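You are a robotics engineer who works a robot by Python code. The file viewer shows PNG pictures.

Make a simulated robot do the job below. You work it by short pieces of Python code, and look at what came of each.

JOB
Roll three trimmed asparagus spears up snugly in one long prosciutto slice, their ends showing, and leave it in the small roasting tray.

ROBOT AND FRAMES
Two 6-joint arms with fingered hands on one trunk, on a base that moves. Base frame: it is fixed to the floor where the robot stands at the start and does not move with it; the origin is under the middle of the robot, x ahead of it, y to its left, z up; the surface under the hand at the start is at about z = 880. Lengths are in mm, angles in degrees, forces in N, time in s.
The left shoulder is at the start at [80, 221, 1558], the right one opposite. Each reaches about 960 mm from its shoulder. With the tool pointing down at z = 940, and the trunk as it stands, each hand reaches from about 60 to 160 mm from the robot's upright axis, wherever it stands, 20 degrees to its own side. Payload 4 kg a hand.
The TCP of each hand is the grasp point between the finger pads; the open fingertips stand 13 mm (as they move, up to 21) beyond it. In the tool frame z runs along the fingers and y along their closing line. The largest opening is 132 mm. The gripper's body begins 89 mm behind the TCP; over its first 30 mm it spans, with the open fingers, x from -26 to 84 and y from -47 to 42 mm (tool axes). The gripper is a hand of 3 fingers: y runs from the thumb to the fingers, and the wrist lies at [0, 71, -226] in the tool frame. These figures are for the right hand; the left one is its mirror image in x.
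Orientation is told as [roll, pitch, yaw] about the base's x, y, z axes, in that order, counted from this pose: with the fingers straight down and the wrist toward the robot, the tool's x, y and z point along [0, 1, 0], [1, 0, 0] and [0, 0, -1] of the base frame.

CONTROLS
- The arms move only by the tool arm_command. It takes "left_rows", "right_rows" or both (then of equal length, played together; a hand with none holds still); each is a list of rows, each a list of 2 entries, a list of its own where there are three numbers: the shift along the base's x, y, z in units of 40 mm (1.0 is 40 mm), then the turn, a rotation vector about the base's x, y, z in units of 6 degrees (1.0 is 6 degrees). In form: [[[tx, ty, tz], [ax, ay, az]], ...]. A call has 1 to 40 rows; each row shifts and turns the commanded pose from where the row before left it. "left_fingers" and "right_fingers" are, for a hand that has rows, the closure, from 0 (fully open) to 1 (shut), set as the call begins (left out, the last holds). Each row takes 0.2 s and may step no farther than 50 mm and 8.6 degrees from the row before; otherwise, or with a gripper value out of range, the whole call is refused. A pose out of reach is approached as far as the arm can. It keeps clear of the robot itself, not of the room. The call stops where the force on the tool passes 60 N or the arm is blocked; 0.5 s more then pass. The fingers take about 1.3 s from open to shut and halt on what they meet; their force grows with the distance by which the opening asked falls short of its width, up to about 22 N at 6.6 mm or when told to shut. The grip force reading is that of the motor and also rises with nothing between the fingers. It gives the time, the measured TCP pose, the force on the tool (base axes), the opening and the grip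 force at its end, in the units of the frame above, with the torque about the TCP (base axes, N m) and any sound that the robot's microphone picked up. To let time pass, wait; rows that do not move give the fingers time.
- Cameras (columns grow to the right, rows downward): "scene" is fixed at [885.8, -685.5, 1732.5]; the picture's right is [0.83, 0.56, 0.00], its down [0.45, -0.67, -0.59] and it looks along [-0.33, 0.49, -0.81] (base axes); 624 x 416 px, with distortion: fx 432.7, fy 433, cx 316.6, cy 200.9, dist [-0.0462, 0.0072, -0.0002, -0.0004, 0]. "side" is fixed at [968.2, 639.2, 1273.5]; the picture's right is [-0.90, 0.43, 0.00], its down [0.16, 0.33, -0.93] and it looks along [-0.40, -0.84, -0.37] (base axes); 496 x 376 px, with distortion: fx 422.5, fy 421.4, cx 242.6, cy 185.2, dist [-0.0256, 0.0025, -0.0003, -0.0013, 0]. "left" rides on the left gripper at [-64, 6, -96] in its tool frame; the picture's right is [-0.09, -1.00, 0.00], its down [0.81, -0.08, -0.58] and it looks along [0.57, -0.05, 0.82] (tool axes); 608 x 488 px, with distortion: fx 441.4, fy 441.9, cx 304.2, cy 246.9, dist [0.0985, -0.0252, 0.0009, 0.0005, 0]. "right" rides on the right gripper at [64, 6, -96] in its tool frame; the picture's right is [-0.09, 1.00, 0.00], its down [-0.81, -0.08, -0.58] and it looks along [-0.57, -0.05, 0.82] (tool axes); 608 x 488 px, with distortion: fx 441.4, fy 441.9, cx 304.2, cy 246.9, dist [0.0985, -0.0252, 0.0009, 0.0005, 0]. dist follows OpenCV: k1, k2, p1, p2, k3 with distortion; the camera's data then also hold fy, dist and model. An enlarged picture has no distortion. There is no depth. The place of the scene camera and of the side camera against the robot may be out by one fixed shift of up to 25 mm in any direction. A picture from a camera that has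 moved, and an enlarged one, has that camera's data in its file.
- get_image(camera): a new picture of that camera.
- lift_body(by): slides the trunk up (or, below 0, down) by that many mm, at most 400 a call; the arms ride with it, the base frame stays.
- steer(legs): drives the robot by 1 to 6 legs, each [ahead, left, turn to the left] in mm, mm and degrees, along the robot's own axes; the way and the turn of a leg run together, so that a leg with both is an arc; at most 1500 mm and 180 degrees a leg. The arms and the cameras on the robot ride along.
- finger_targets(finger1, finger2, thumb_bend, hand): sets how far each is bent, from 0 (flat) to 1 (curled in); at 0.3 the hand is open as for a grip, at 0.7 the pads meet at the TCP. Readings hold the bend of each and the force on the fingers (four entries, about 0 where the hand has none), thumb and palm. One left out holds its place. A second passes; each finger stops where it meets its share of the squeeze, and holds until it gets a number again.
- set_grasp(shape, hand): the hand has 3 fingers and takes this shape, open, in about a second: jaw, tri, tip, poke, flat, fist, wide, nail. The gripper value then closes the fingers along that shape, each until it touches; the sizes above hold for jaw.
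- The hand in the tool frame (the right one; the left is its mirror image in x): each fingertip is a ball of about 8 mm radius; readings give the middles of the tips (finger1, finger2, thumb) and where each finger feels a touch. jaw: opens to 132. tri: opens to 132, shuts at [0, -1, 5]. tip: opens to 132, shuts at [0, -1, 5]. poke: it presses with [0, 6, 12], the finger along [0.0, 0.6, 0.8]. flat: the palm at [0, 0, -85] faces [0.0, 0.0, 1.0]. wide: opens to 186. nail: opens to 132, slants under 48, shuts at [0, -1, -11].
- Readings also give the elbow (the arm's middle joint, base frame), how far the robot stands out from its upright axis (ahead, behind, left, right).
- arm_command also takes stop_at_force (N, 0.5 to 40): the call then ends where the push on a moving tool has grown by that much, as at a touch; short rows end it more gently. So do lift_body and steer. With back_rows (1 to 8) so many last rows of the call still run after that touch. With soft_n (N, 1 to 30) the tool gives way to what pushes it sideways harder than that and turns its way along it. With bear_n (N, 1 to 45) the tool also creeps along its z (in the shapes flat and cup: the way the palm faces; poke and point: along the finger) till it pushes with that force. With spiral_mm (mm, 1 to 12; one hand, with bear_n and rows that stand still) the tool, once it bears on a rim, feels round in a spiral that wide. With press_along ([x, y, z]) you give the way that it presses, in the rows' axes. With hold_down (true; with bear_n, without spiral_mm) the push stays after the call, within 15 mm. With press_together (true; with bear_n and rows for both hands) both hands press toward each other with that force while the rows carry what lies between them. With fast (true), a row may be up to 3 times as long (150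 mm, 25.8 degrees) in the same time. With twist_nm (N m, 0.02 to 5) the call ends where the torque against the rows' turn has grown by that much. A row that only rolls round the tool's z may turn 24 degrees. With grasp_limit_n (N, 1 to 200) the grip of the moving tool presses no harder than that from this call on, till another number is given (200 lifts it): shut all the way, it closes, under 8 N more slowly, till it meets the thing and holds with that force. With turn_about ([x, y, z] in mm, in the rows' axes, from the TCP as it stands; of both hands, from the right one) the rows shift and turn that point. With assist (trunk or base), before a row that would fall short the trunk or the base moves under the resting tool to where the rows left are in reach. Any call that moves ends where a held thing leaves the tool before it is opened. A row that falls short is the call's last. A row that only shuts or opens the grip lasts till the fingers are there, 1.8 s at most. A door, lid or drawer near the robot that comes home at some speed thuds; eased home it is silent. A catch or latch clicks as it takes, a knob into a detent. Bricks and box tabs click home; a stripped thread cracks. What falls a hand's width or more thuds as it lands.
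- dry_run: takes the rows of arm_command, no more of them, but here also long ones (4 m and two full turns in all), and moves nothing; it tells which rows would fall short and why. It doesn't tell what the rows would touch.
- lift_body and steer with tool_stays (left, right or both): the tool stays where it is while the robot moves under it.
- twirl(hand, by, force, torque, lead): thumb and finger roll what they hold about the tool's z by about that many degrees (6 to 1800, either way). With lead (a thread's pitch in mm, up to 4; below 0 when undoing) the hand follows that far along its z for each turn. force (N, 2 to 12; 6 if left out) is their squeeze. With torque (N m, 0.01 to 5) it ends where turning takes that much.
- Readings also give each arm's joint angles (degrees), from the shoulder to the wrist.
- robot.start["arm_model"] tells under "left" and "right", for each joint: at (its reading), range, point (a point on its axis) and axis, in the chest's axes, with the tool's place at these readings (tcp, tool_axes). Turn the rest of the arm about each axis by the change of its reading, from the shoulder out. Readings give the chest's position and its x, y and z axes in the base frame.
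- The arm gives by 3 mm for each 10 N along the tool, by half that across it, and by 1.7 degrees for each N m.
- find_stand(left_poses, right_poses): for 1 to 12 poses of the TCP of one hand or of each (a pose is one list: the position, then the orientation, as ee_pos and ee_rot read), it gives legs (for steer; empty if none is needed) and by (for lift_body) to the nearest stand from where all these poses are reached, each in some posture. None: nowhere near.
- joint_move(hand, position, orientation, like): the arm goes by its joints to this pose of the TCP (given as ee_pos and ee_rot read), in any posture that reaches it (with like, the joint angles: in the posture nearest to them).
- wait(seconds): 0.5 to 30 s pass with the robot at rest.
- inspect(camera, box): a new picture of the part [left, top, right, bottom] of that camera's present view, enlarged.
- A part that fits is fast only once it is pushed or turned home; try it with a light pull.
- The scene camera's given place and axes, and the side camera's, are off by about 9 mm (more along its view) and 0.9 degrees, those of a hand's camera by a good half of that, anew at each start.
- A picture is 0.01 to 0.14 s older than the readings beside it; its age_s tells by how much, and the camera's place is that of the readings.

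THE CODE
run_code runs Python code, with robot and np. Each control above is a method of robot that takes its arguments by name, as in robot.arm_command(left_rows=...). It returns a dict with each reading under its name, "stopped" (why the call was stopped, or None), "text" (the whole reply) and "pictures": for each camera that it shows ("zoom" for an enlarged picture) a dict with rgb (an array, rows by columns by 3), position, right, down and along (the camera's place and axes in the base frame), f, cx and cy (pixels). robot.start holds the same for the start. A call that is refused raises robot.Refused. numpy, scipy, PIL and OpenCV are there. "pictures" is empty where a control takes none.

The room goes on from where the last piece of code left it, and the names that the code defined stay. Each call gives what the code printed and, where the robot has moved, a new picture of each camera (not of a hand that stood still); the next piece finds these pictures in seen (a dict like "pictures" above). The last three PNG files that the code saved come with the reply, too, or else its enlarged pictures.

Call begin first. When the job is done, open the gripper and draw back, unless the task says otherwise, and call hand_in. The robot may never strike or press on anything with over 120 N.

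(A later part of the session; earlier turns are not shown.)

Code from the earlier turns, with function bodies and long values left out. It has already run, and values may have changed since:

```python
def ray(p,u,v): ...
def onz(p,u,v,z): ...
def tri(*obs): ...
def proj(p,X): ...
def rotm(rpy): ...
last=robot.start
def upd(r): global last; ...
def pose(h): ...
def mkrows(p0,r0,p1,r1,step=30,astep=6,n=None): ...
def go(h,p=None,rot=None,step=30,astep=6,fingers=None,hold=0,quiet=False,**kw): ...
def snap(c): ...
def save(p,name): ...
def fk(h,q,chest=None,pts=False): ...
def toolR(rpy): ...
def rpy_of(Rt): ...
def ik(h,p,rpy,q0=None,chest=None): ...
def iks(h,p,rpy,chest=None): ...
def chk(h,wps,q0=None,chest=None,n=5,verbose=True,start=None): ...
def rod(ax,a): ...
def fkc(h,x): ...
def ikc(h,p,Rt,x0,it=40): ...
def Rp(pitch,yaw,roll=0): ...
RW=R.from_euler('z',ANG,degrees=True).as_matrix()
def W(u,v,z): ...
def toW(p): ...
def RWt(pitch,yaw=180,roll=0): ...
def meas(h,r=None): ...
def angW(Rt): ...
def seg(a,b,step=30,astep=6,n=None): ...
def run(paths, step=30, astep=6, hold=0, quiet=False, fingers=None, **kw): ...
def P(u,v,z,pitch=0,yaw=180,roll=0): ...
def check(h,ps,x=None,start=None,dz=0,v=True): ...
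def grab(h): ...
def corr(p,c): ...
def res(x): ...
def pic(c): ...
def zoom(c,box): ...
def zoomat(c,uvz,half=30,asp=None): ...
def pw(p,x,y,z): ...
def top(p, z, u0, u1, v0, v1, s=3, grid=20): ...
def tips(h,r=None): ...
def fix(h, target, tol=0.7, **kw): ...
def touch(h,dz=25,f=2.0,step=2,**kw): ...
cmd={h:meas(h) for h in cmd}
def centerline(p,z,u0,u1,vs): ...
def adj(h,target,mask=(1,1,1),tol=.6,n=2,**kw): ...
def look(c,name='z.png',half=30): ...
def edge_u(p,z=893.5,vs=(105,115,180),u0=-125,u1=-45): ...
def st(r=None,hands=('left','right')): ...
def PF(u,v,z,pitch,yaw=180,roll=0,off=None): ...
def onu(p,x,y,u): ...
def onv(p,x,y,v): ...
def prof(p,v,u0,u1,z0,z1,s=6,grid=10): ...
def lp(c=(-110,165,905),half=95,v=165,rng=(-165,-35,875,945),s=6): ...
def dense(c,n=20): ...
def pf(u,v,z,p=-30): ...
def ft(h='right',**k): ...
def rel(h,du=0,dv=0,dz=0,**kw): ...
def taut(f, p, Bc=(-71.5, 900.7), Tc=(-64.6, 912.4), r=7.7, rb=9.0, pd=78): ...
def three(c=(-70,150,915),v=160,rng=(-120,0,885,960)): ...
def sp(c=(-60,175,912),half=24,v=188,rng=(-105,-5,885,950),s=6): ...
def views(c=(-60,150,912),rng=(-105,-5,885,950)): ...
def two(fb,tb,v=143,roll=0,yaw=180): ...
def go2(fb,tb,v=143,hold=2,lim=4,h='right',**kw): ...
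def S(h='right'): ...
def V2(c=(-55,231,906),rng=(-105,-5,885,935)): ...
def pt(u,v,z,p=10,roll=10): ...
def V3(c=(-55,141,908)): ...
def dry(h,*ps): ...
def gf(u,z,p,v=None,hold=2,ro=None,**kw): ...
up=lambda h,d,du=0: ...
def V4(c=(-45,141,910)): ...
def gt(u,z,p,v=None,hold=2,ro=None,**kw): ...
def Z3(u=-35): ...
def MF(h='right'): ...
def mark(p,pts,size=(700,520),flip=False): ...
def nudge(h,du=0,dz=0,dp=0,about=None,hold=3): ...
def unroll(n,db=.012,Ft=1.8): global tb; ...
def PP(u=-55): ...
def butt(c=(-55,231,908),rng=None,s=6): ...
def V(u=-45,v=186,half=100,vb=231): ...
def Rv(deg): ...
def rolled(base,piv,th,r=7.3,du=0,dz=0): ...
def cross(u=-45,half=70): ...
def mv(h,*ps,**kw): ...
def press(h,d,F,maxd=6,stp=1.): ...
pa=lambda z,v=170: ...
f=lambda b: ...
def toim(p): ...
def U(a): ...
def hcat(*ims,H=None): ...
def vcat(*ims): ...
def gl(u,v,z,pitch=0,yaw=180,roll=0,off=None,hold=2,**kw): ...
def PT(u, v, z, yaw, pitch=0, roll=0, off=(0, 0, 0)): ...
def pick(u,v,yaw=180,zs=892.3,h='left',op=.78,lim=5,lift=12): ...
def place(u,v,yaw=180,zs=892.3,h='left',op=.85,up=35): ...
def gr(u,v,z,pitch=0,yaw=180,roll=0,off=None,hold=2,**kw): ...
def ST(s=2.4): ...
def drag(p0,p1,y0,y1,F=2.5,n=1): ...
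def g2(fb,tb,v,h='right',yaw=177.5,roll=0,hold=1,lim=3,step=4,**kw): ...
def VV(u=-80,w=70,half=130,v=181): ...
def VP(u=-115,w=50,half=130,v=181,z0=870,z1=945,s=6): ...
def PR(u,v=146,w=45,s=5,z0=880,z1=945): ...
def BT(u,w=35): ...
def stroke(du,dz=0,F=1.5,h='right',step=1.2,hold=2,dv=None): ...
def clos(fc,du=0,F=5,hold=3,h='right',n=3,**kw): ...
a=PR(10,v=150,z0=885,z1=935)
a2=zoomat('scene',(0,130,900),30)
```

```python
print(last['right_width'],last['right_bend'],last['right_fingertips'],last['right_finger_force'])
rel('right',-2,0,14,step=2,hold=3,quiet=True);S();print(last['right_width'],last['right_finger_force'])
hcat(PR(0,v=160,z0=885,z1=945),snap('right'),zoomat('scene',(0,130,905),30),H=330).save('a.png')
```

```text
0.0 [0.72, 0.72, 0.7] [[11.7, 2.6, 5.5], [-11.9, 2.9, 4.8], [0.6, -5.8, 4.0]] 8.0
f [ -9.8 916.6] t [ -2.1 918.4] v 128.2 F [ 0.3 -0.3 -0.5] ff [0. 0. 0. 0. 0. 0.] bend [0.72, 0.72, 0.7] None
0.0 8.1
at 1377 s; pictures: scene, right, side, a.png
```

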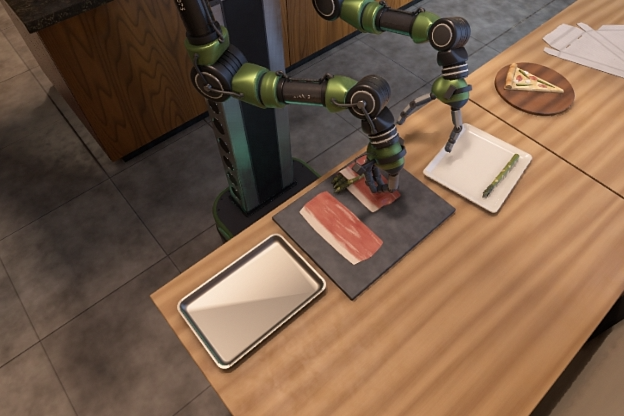

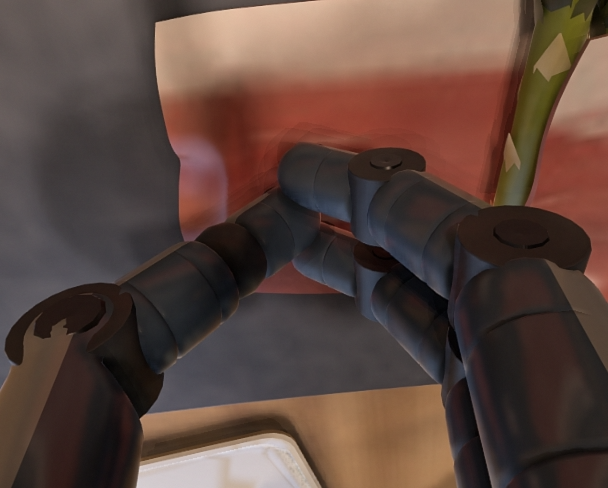

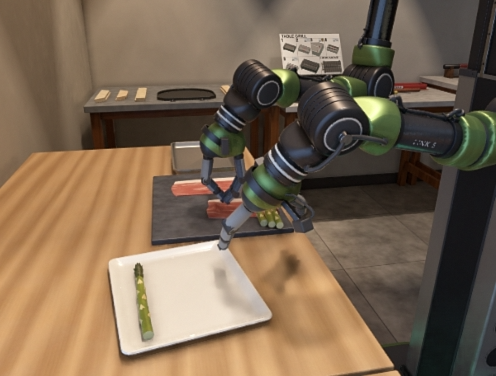

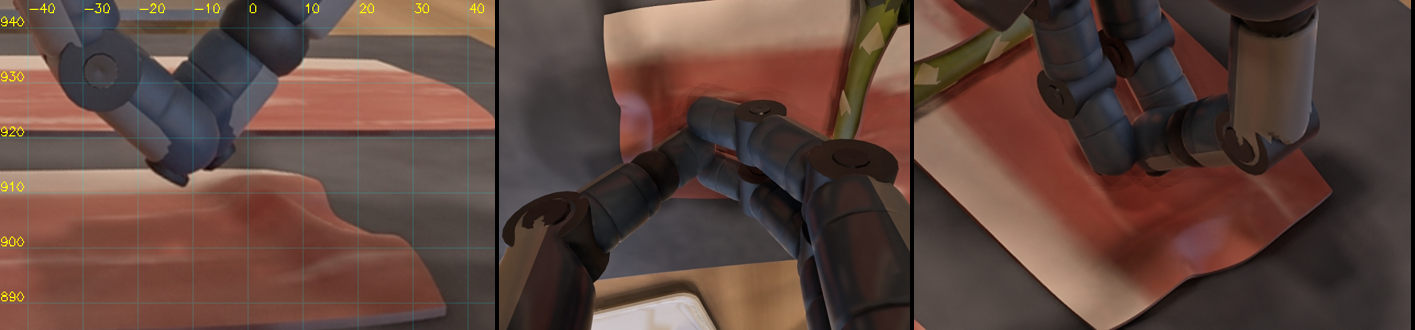

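```python
mv('right',PT(25,128,950,178,0),fingers=.55,step=10,hold=4,quiet=True)
vcat(hcat(top(snap('right'),894,-70,70,70,200,s=3.2,grid=10),zoomat('scene',(25,125,895),18),H=420),hcat(PR(20,v=125,w=30,z0=880,z1=915,s=9),PR(-80,v=178,z0=885,z1=935),H=315)).save('a.png')
```

```text
at 1381 s; pictures: scene, right, side, a.png
```

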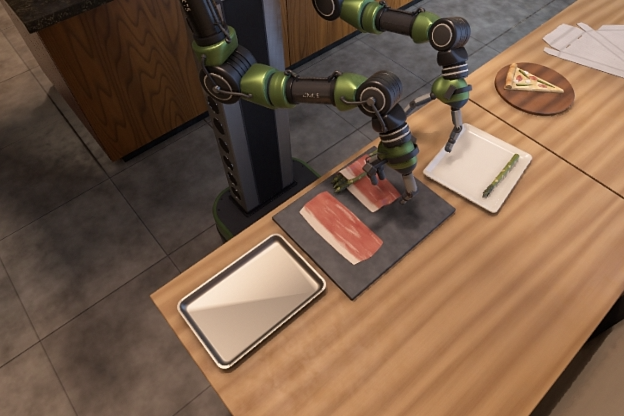

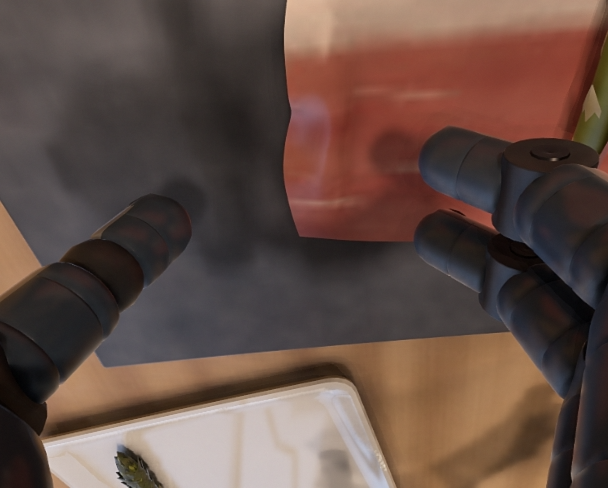

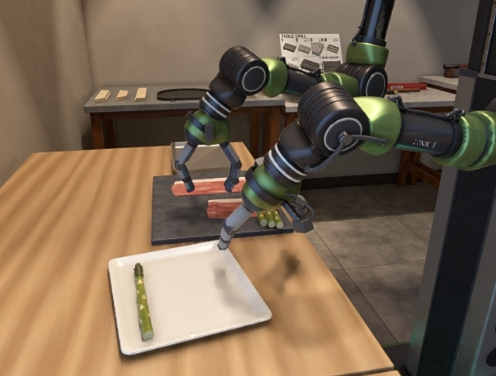

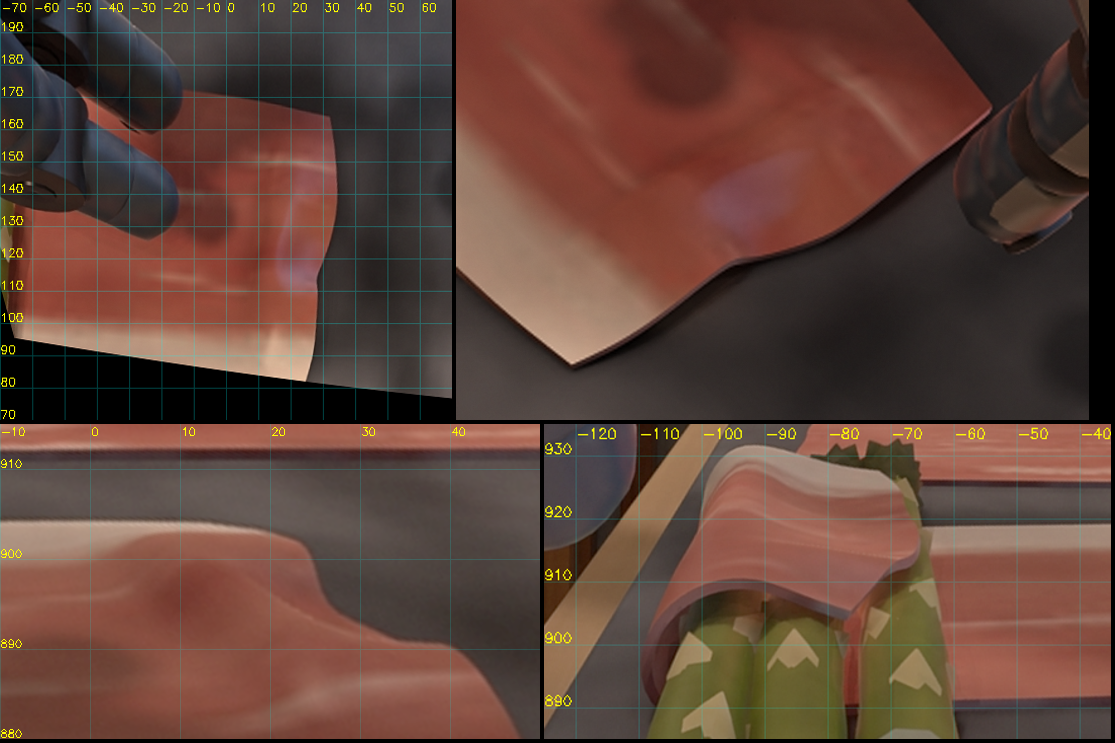

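```python
g2((-18,915),(36,914),126,yaw=176,hold=3,lim=8,step=10)
g2((-18,900),(36,898.5),126,yaw=176,hold=2,lim=8,step=1.5,stop_at_force=2.5)
clos(.72,0,F=4,hold=5)
clos(.78,-3.5,F=4)
a=PR(10,v=135,z0=885,z1=935);a2=zoomat('scene',(10,128,900),26)
clos(.84,-3.5,F=4)
vcat(hcat(a,PR(10,v=135,z0=885,z1=935)),hcat(a2,zoomat('scene',(10,128,900),26),H=320)).save('a.png')
```

```text
f [-17.9 914.9] t [ 36.  914.2] v 124.0 p 1 F [-0.1  0.3 -0.2] ff [0. 0. 0.] 
R uvz [  9.  126.  907.5] pyr [  2.6 175.8   0.4] F [ 0.5  0.8 -0.3] w 38.0 gf 0.1 ff [0.1, 0.0, 0.1, 0.0, 0.1, 0.0] | cmd [  9.  126.  907.5]
STOPPED stopped in row 10 (right hand): the force on the tool changed by as much as was asked; the commanded pose now 
f [-17.3 903.5] t [ 36.9 902.3] v 123.6 p 2 F [ 0.5  0.8 -0.3] ff [0.1 0.  0.1] stopped in row 10 (right hand): the forc
f [[-17.0, 116.5, 903.7], [-14.4, 141.0, 903.8]] t [ 37.1 125.6 902.7] F [-0.1  0.3  3.8] 
f [[-18.9, 117.6, 902.4], [-17.4, 141.3, 902.5]] t [ 26.8 126.4 903. ] F [-2.1 -0.6  5.9] 
R uvz [  1.8 127.  907.6] pyr [  2.4 175.8   0.5] F [-0.7 -0.7  4. ] w 19.8 gf 0.0 ff [0.0, 0.0, 0.1, 0.0, 2.6, 0.1] | cmd [  1.8 127.  907.6]
STOPPED stopped in row 5 (right hand): the held thing left the tool; the commanded pose is now the measured one
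  > right_touch: [-, -, [1.5, -19.2, 13.6]]
f [[-19.0, 115.1, 903.8], [-16.6, 139.5, 903.4]] t [ 20.5 125.1 901.5] F [-1.1 -1.4  5.9]
at 1391 s; pictures: scene, right, side, a.png
```

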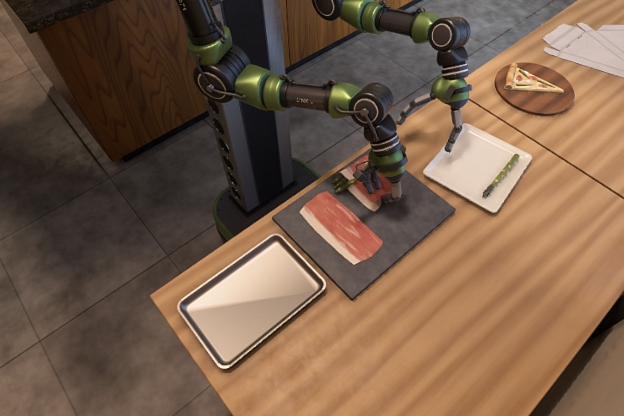

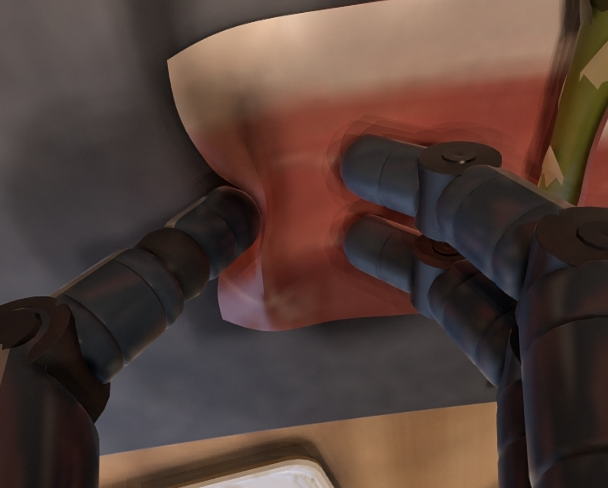

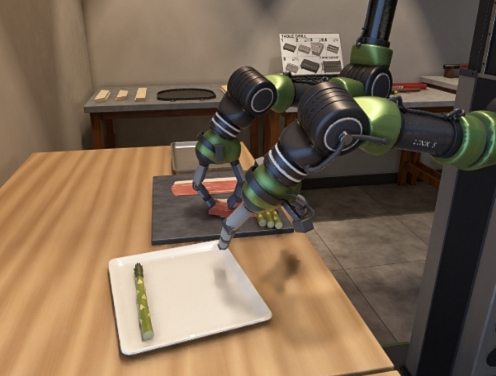

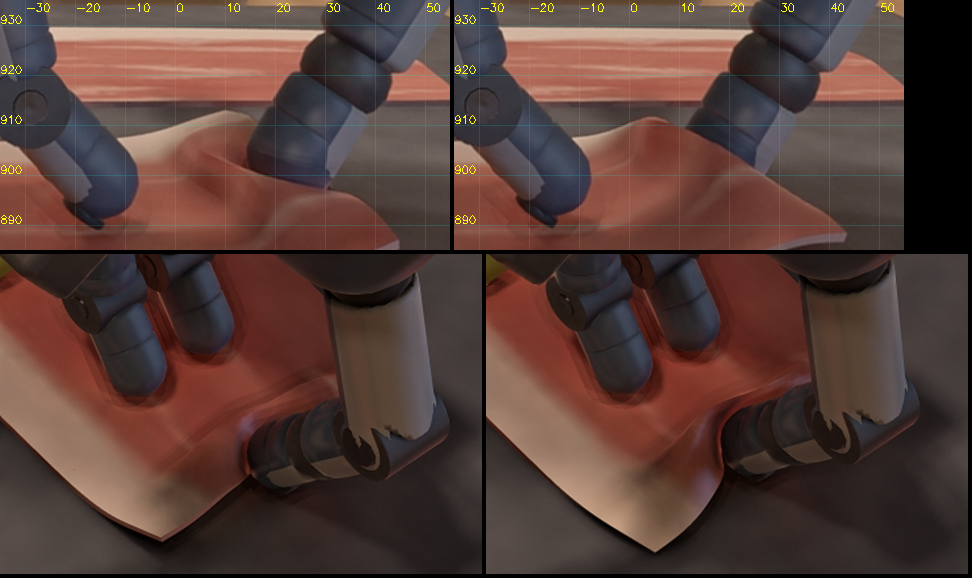

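```python
clos(.90,-3.5,F=4)
a=PR(5,v=135,z0=885,z1=935);a2=zoomat('scene',(5,128,903),26)
clos(.96,-3.5,F=3.5)
vcat(hcat(a,PR(5,v=135,z0=885,z1=935)),hcat(a2,zoomat('scene',(5,128,903),26),snap('right'),H=300)).save('a.png')
```

```text
f [[-17.3, 118.0, 902.7], [-16.9, 141.7, 902.9]] t [ 12.6 127.3 902.2] F [-0.4 -0.2  6.7] 
f [[-17.2, 117.9, 903.2], [-15.7, 141.8, 902.9]] t [  0.6 128.3 903.3] F [ 0.4 -0.4  2.9]
at 1395 s; pictures: scene, right, side, a.png
```

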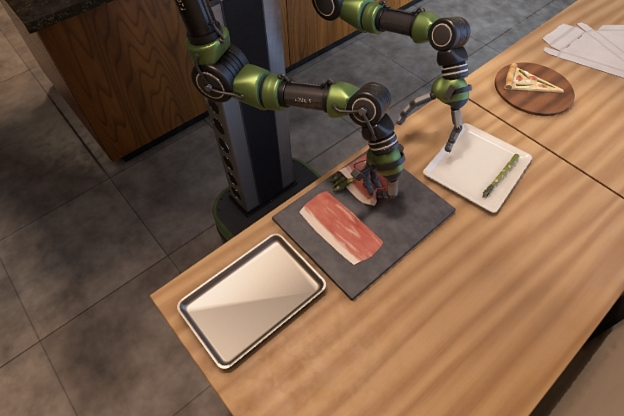

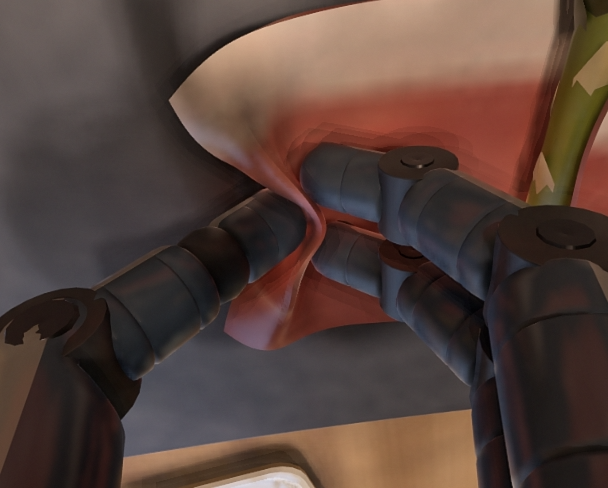

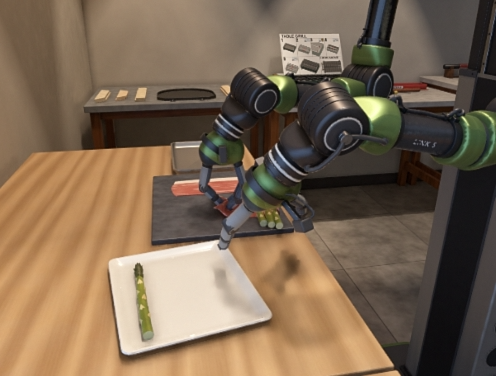

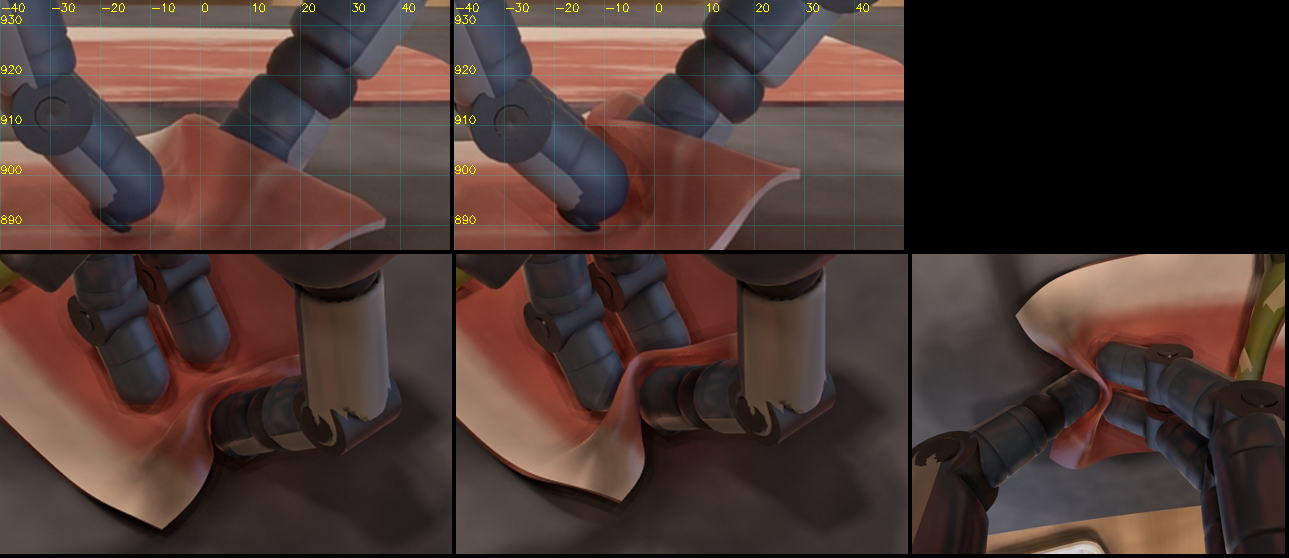

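```python
mv('right',nudge('right',-1,.8),fingers=1.,hold=5,quiet=True,grasp_limit_n=4);S();print(last['right_width'],last['right_finger_force'])
rel('right',-3,0,15,step=2,hold=3,quiet=True);S();print(last['right_width'],last['right_finger_force'])
hcat(PR(-10,v=150,w=50,z0=885,z1=950),snap('right'),zoomat('scene',(-10,130,908),32),H=330).save('a.png')
```

```text
f [-16.  905.2] t [  1.3 904.5] v 127.3 F [ 1.3 -0.5  3.8] ff [0.  0.  0.  0.  1.3 0. ] bend [0.7, 0.7, 0.69] None
7.0 3.9
f [-20.1 916.1] t [ -2.4 916.1] v 125.9 F [0.1 0.2 0.6] ff [0. 0. 0. 0. 0. 0.] bend [0.7, 0.7, 0.69] None
4.7 3.7
at 1399 s; pictures: scene, right, side, a.png
```

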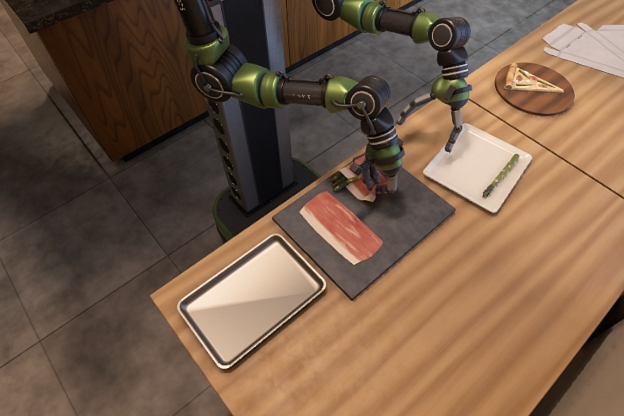

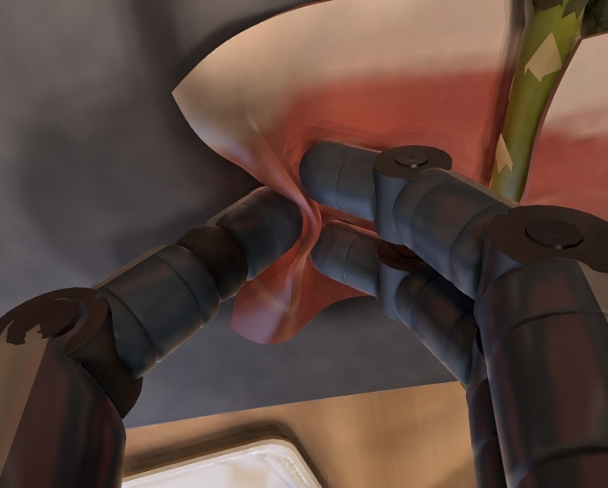

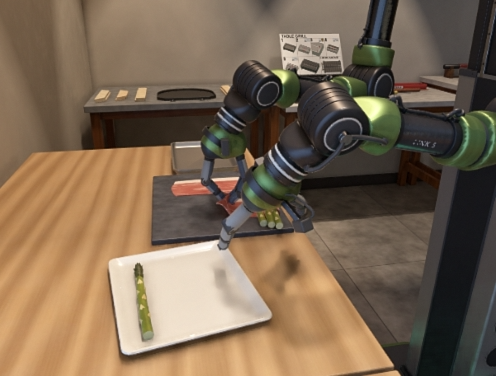

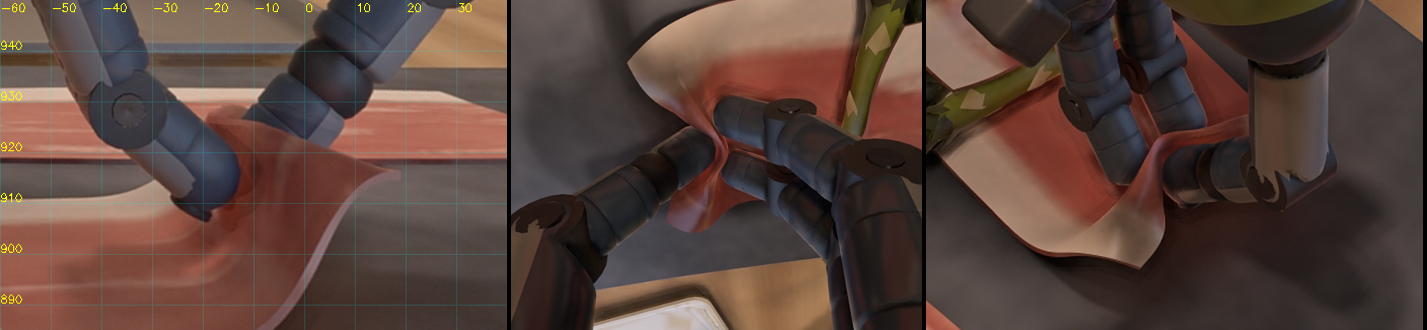

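```python
def gG(u,z,p,v=129,yaw=177,hold=1,step=3,**kw):
    r=mv('right',PT(u,v,z,yaw,p,0,off=(0,0,4.8)),hold=hold,step=step,astep=3,quiet=True,**kw);S();return r
gG(-16,928,2,127,hold=0)
gG(-25,939,0,128,hold=2)
a=PR(-55,v=175,w=60,z0=885,z1=970,s=4)
gG(-42,950,-4,129,hold=0)
gG(-62,955,-8,129,hold=2)
vcat(hcat(a,PR(-65,v=175,w=60,z0=885,z1=970,s=4)),hcat(snap('right'),zoomat('scene',(-65,130,915),40),H=330)).save('a.png')
```

```text
f [-23.7 927.1] t [ -6.  927.2] v 126.5 F [-0.4 -0.5  1.1] ff [0.1 0.1 0.  0.1 0.  0. ] bend [0.7, 0.7, 0.69] None
f [-33.1 938.5] t [-15.4 939.2] v 126.3 F [-1.2  0.2 -0.4] ff [0.  0.1 0.  0.  0.  0.1] bend [0.7, 0.7, 0.69] None
f [-49.3 950. ] t [-31.9 952. ] v 126.0 F [ 0.7 -0.5 -0.3] ff [0.1 0.  0.  0.1 0.  0. ] bend [0.7, 0.7, 0.69] None
f [-70.2 953.4] t [-54.1 957.2] v 128.3 F [-0.8  0.6 -0.2] ff [0.  0.1 0.1 0.  0.1 0.1] bend [0.7, 0.7, 0.72] None
at 1405 s; pictures: scene, right, side, a.png
```

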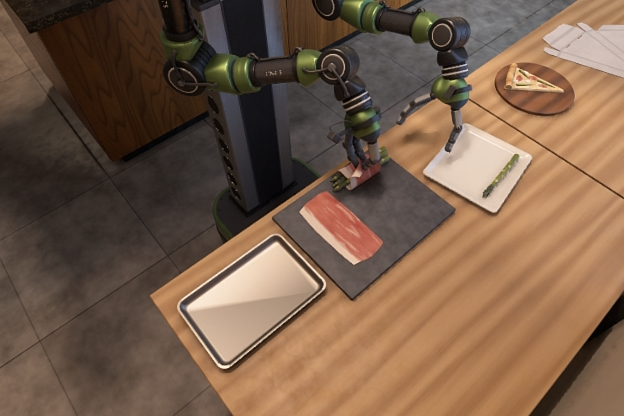

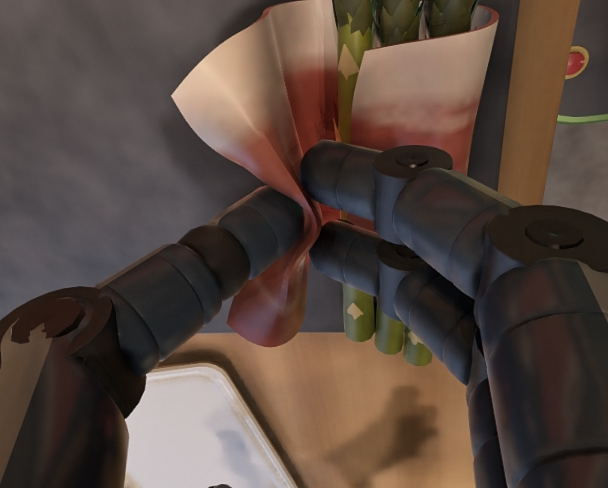

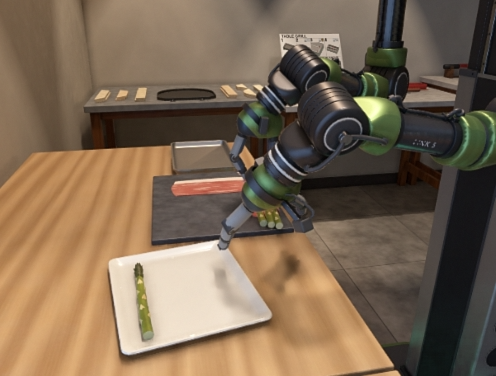

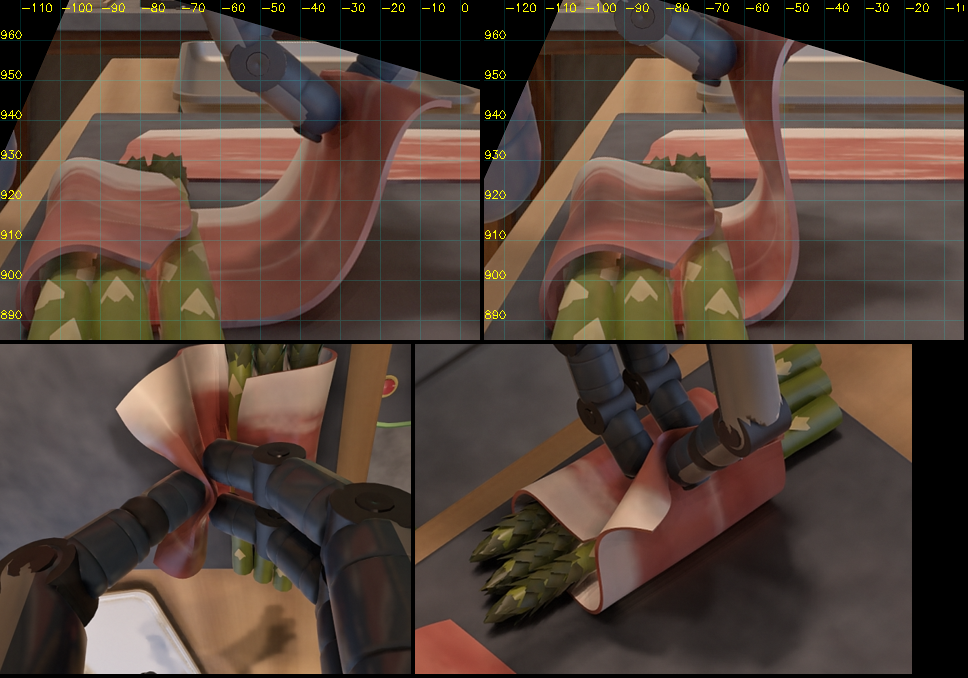

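```python
mv('left',P(-70,322,944,0,-160,-33),step=15,hold=0,quiet=True)
gG(-65,963,-10,130,hold=2)
a=PR(-80,v=175,w=60,z0=885,z1=965,s=4)
gG(-80,961,-16,130,hold=0)
gG(-95,955,-22,130,hold=2)
vcat(hcat(a,PR(-80,v=175,w=60,z0=885,z1=965,s=4)),hcat(snap('right'),zoomat('scene',(-80,130,915),40),H=330)).save('a.png')
```

```text
f [-71.4 960.5] t [-56.4 965. ] v 130.5 F [-0.4  0.1  0. ] ff [0.  0.  0.1 0.1 0.  0. ] bend [0.7, 0.7, 0.69] None
f [-87.  957.2] t [-72.5 963.3] v 130.4 F [ 0.4 -0.1  0.1] ff [0.1 0.  0.  0.  0.1 0. ] bend [0.7, 0.7, 0.69] None
f [-100.8  951.5] t [-86.3 959.2] v 129.2 F [-0.4 -0.8  0.6] ff [0.  0.  0.  0.1 0.1 0. ] bend [0.7, 0.7, 0.69] None
at 1411 s; pictures: scene, right, left, side, a.png
```

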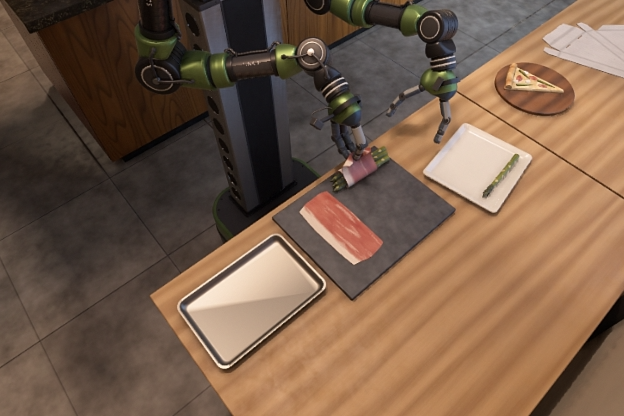

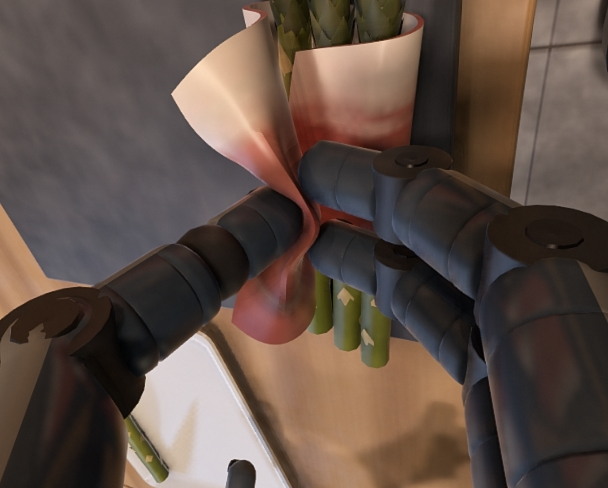

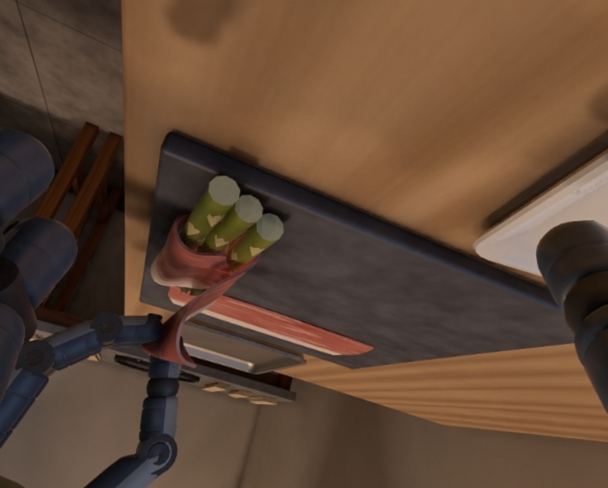

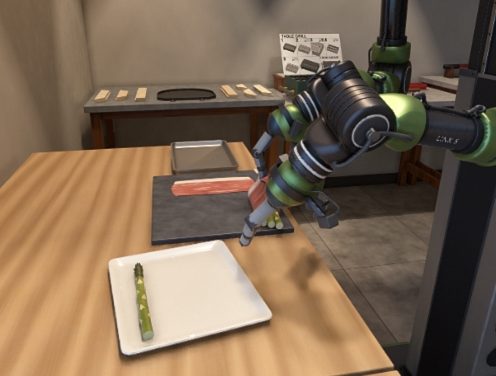

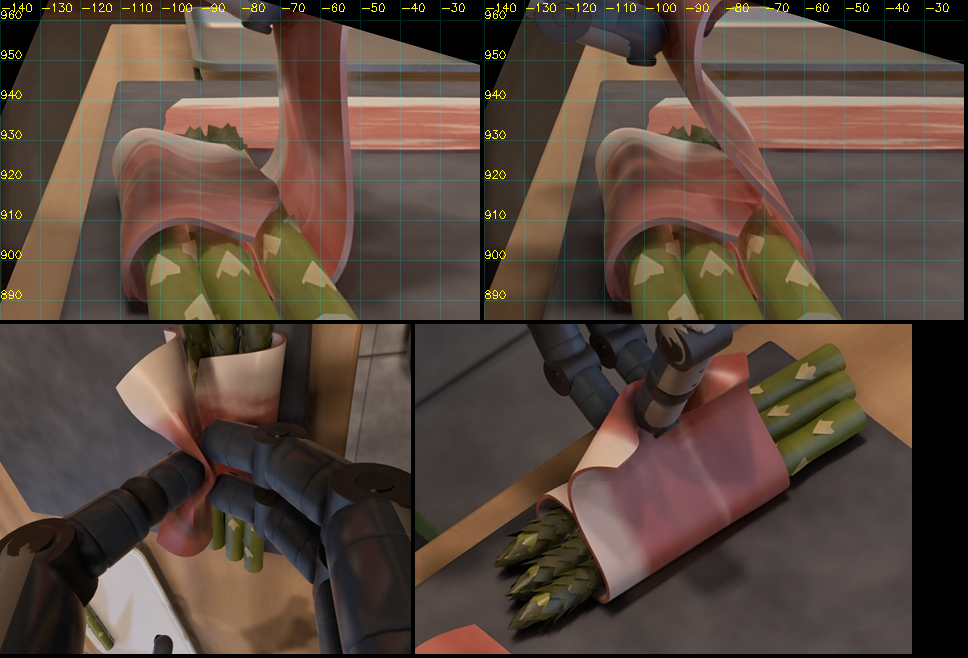

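```python
gG(-107,946,-28,130,hold=0)
gG(-116,935,-33,130,hold=2)
a=PR(-90,v=175,w=55,z0=880,z1=950,s=4.4)
gG(-121,926,-36,130,hold=0,step=2)
gG(-123,919,-38,130,hold=2,step=2)
vcat(hcat(a,PR(-90,v=175,w=55,z0=880,z1=950,s=4.4)),hcat(snap('right'),zoomat('scene',(-95,130,910),40),H=330)).save('a.png')
```

```text
f [-112.5  942.8] t [-98.5 951.9] v 128.5 F [ 0.   0.2 -0.3] ff [0.1 0.  0.  0.  0.  0.1] bend [0.7, 0.7, 0.69] None
f [-123.1  929.1] t [-110.1  939.5] v 127.4 F [ 0.4  0.4 -0.3] ff [0.  0.  0.  0.1 0.  0. ] bend [0.7, 0.7, 0.69] None
f [-126.3  921.2] t [-113.7  932.2] v 128.7 F [-0.3 -0.5 -0.4] ff [0.  0.  0.  0.1 0.  0. ] bend [0.7, 0.7, 0.69] None
f [-128.5  913.5] t [-116.3  924.8] v 128.2 F [ 0.9  0.6 -1. ] ff [0.1 0.  0.  0.  0.  0. ] bend [0.7, 0.7, 0.69] None
at 1417 s; pictures: scene, right, side, a.png
```

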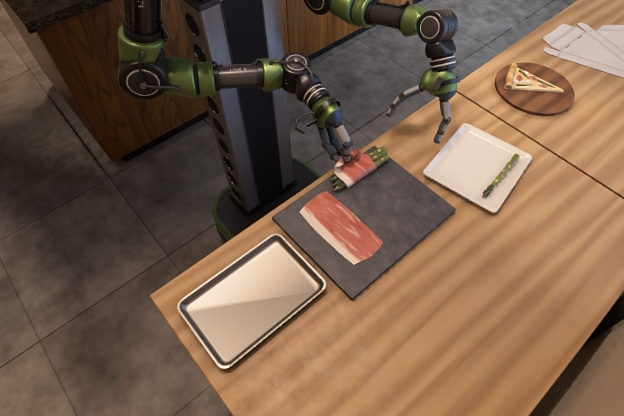

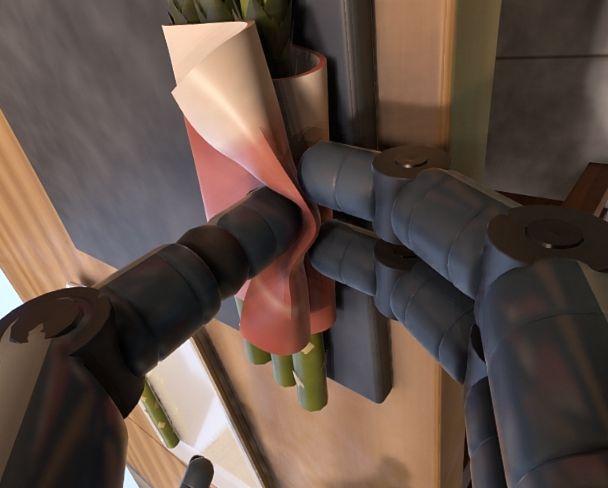

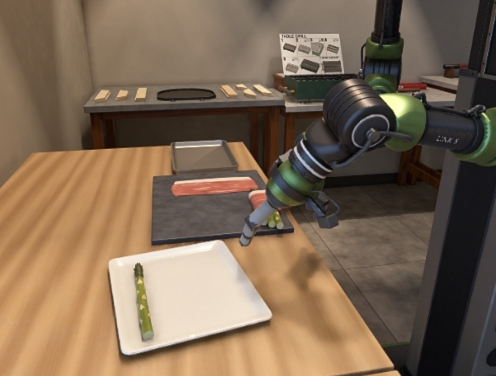

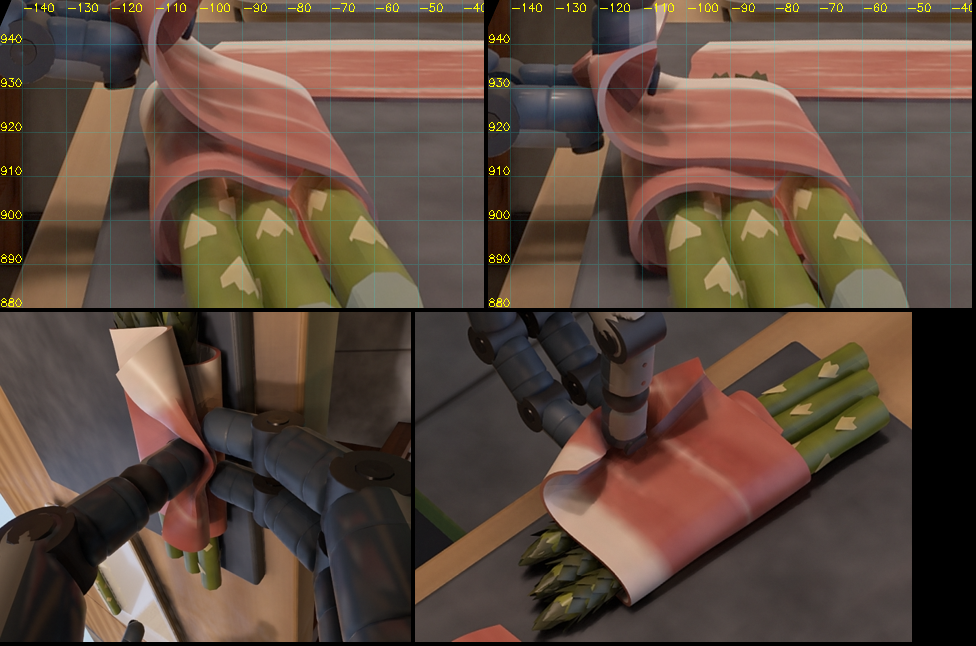

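```python
gG(-124,917,-36,137,hold=2,step=2,yaw=179)
tb=tips('right')[2][[0,2]];print(tb)
for D in [26,38,52]:
    fb=tb+D*np.array([-np.cos(np.radians(33)),-np.sin(np.radians(33))])
    g2(fb,tb,137,yaw=179,hold=3,lim=5,step=3)
    if D==26: a=PR(-105,v=175,w=55,z0=870,z1=950,s=4.4)
vcat(hcat(a,PR(-105,v=175,w=55,z0=870,z1=950,s=4.4)),hcat(snap('right'),zoomat('scene',(-105,130,910),40),H=330)).save('a.png')
```

```text
f [-129.7  910.6] t [-117.1  921.9] v 135.1 F [ 1.3 -0.4  0.5] ff [0.  0.  0.  0.1 0.1 0. ] bend [0.7, 0.7, 0.69] None
[-117.1  921.9]
f [-137.1  907.2] t [-116.7  921.6] v 135.3 p -33 F [-0.   0.1 -0. ] ff [0. 0. 0.] 
f [-147.2  899.6] t [-114.4  920.8] v 136.0 p -33 F [ 0.1 -0.2 -0.2] ff [0. 0. 0.] 
f [-159.1  892.1] t [-114.7  920.6] v 135.0 p -33 F [0.  0.4 0.2] ff [0.1 0.  0. ]
at 1422 s; pictures: scene, right, side, a.png
```

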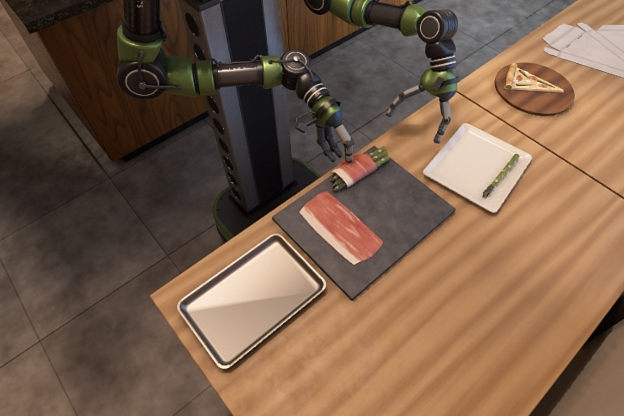

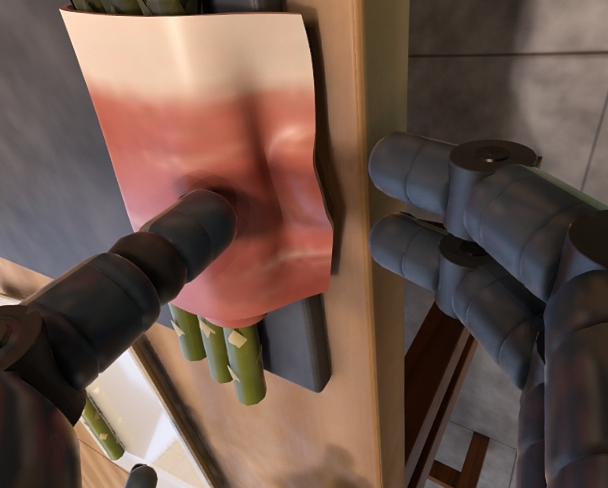

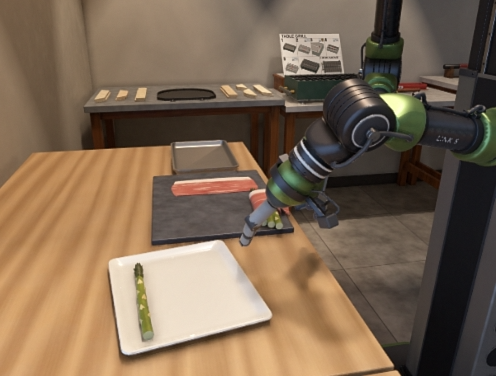

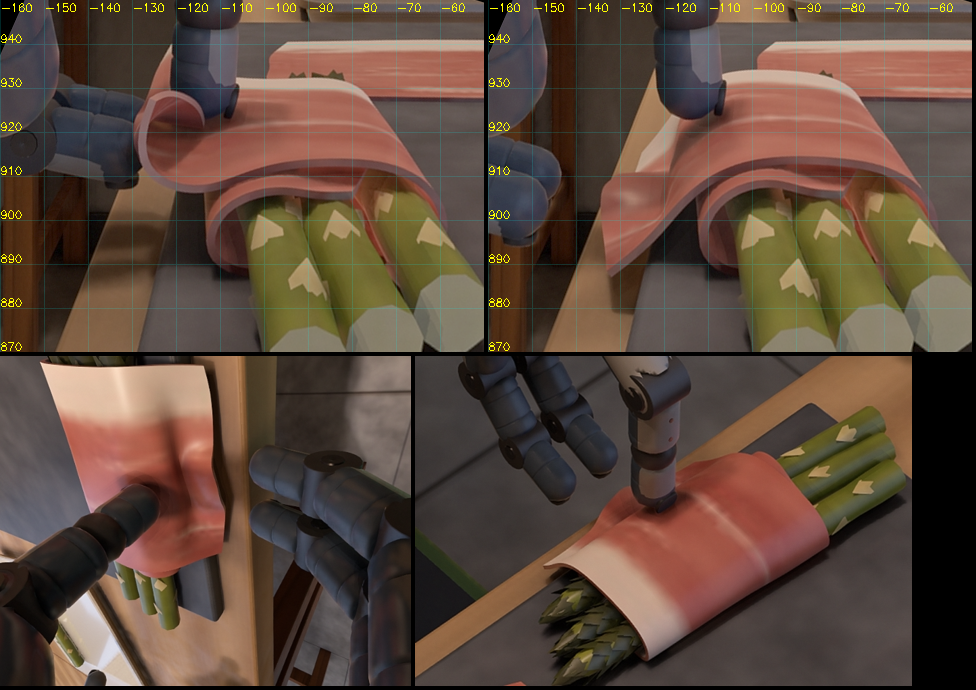

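```python
rel('right',-3,0,30,step=4,quiet=True)
mv('right',PT(-88,75,975,179,-5),fingers=.5,step=15,hold=3,quiet=True)
hcat(top(snap('right'),900,-150,-30,20,240,s=3,grid=10),vcat(PR(-95,v=178,w=50,z0=875,z1=935,s=5.4),BT(-86,45))).save('a.png')
```

```text
at 1426 s; pictures: scene, right, side, a.png
```

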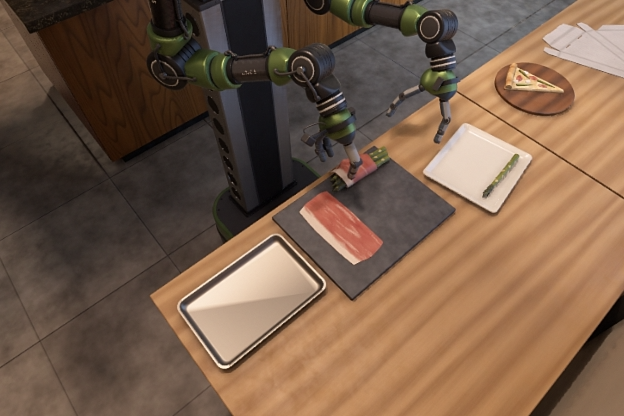

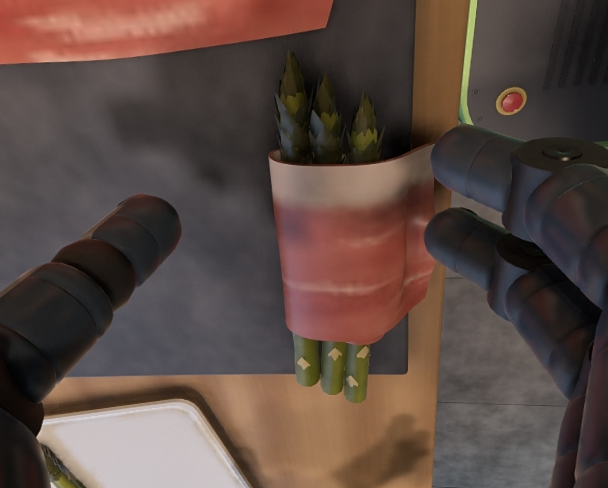

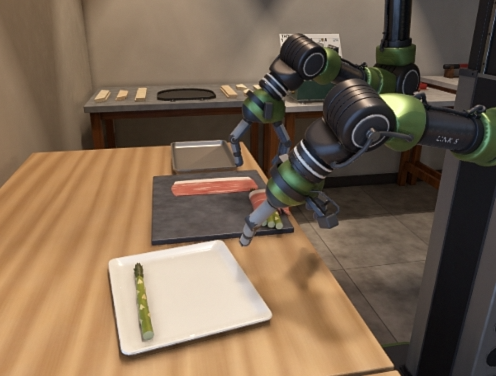

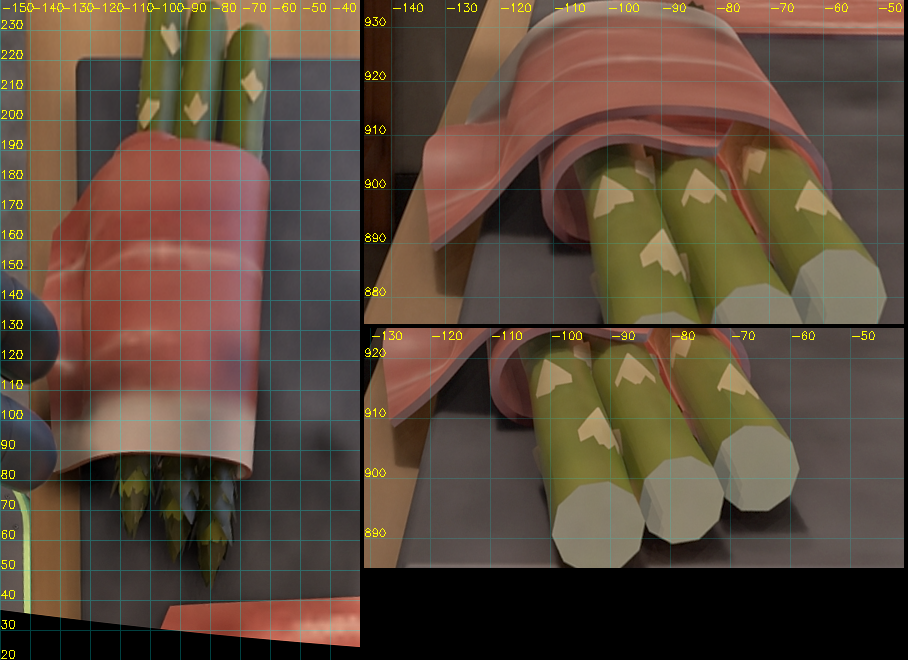

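```python
mv('right',PT(-88,20,1000,179,-5,8),step=20,quiet=True)
mv('left',P(-70,300,975,0,-170,-15),PT(-55,262,950,176.5),fingers=.5,step=20,hold=3,quiet=True)
LF=np.array(last['left_fingertips']);print(LF,tips('left').round(1))
hcat(top(snap('left'),899.5,-130,-30,160,270,s=4.5,grid=10),zoomat('side',(-85,215,905),40),H=480).save('a.png')
```

```text
[[-12.   40.9   4.9]
 [ 11.6  41.6   5.3]
 [  0.1 -41.8   4.8]] [[-95.9 278.  949.3]
 [-98.2 254.5 949. ]
 [-14.2 260.3 949.6]]
at 1430 s; pictures: scene, right, left, side, a.png
```

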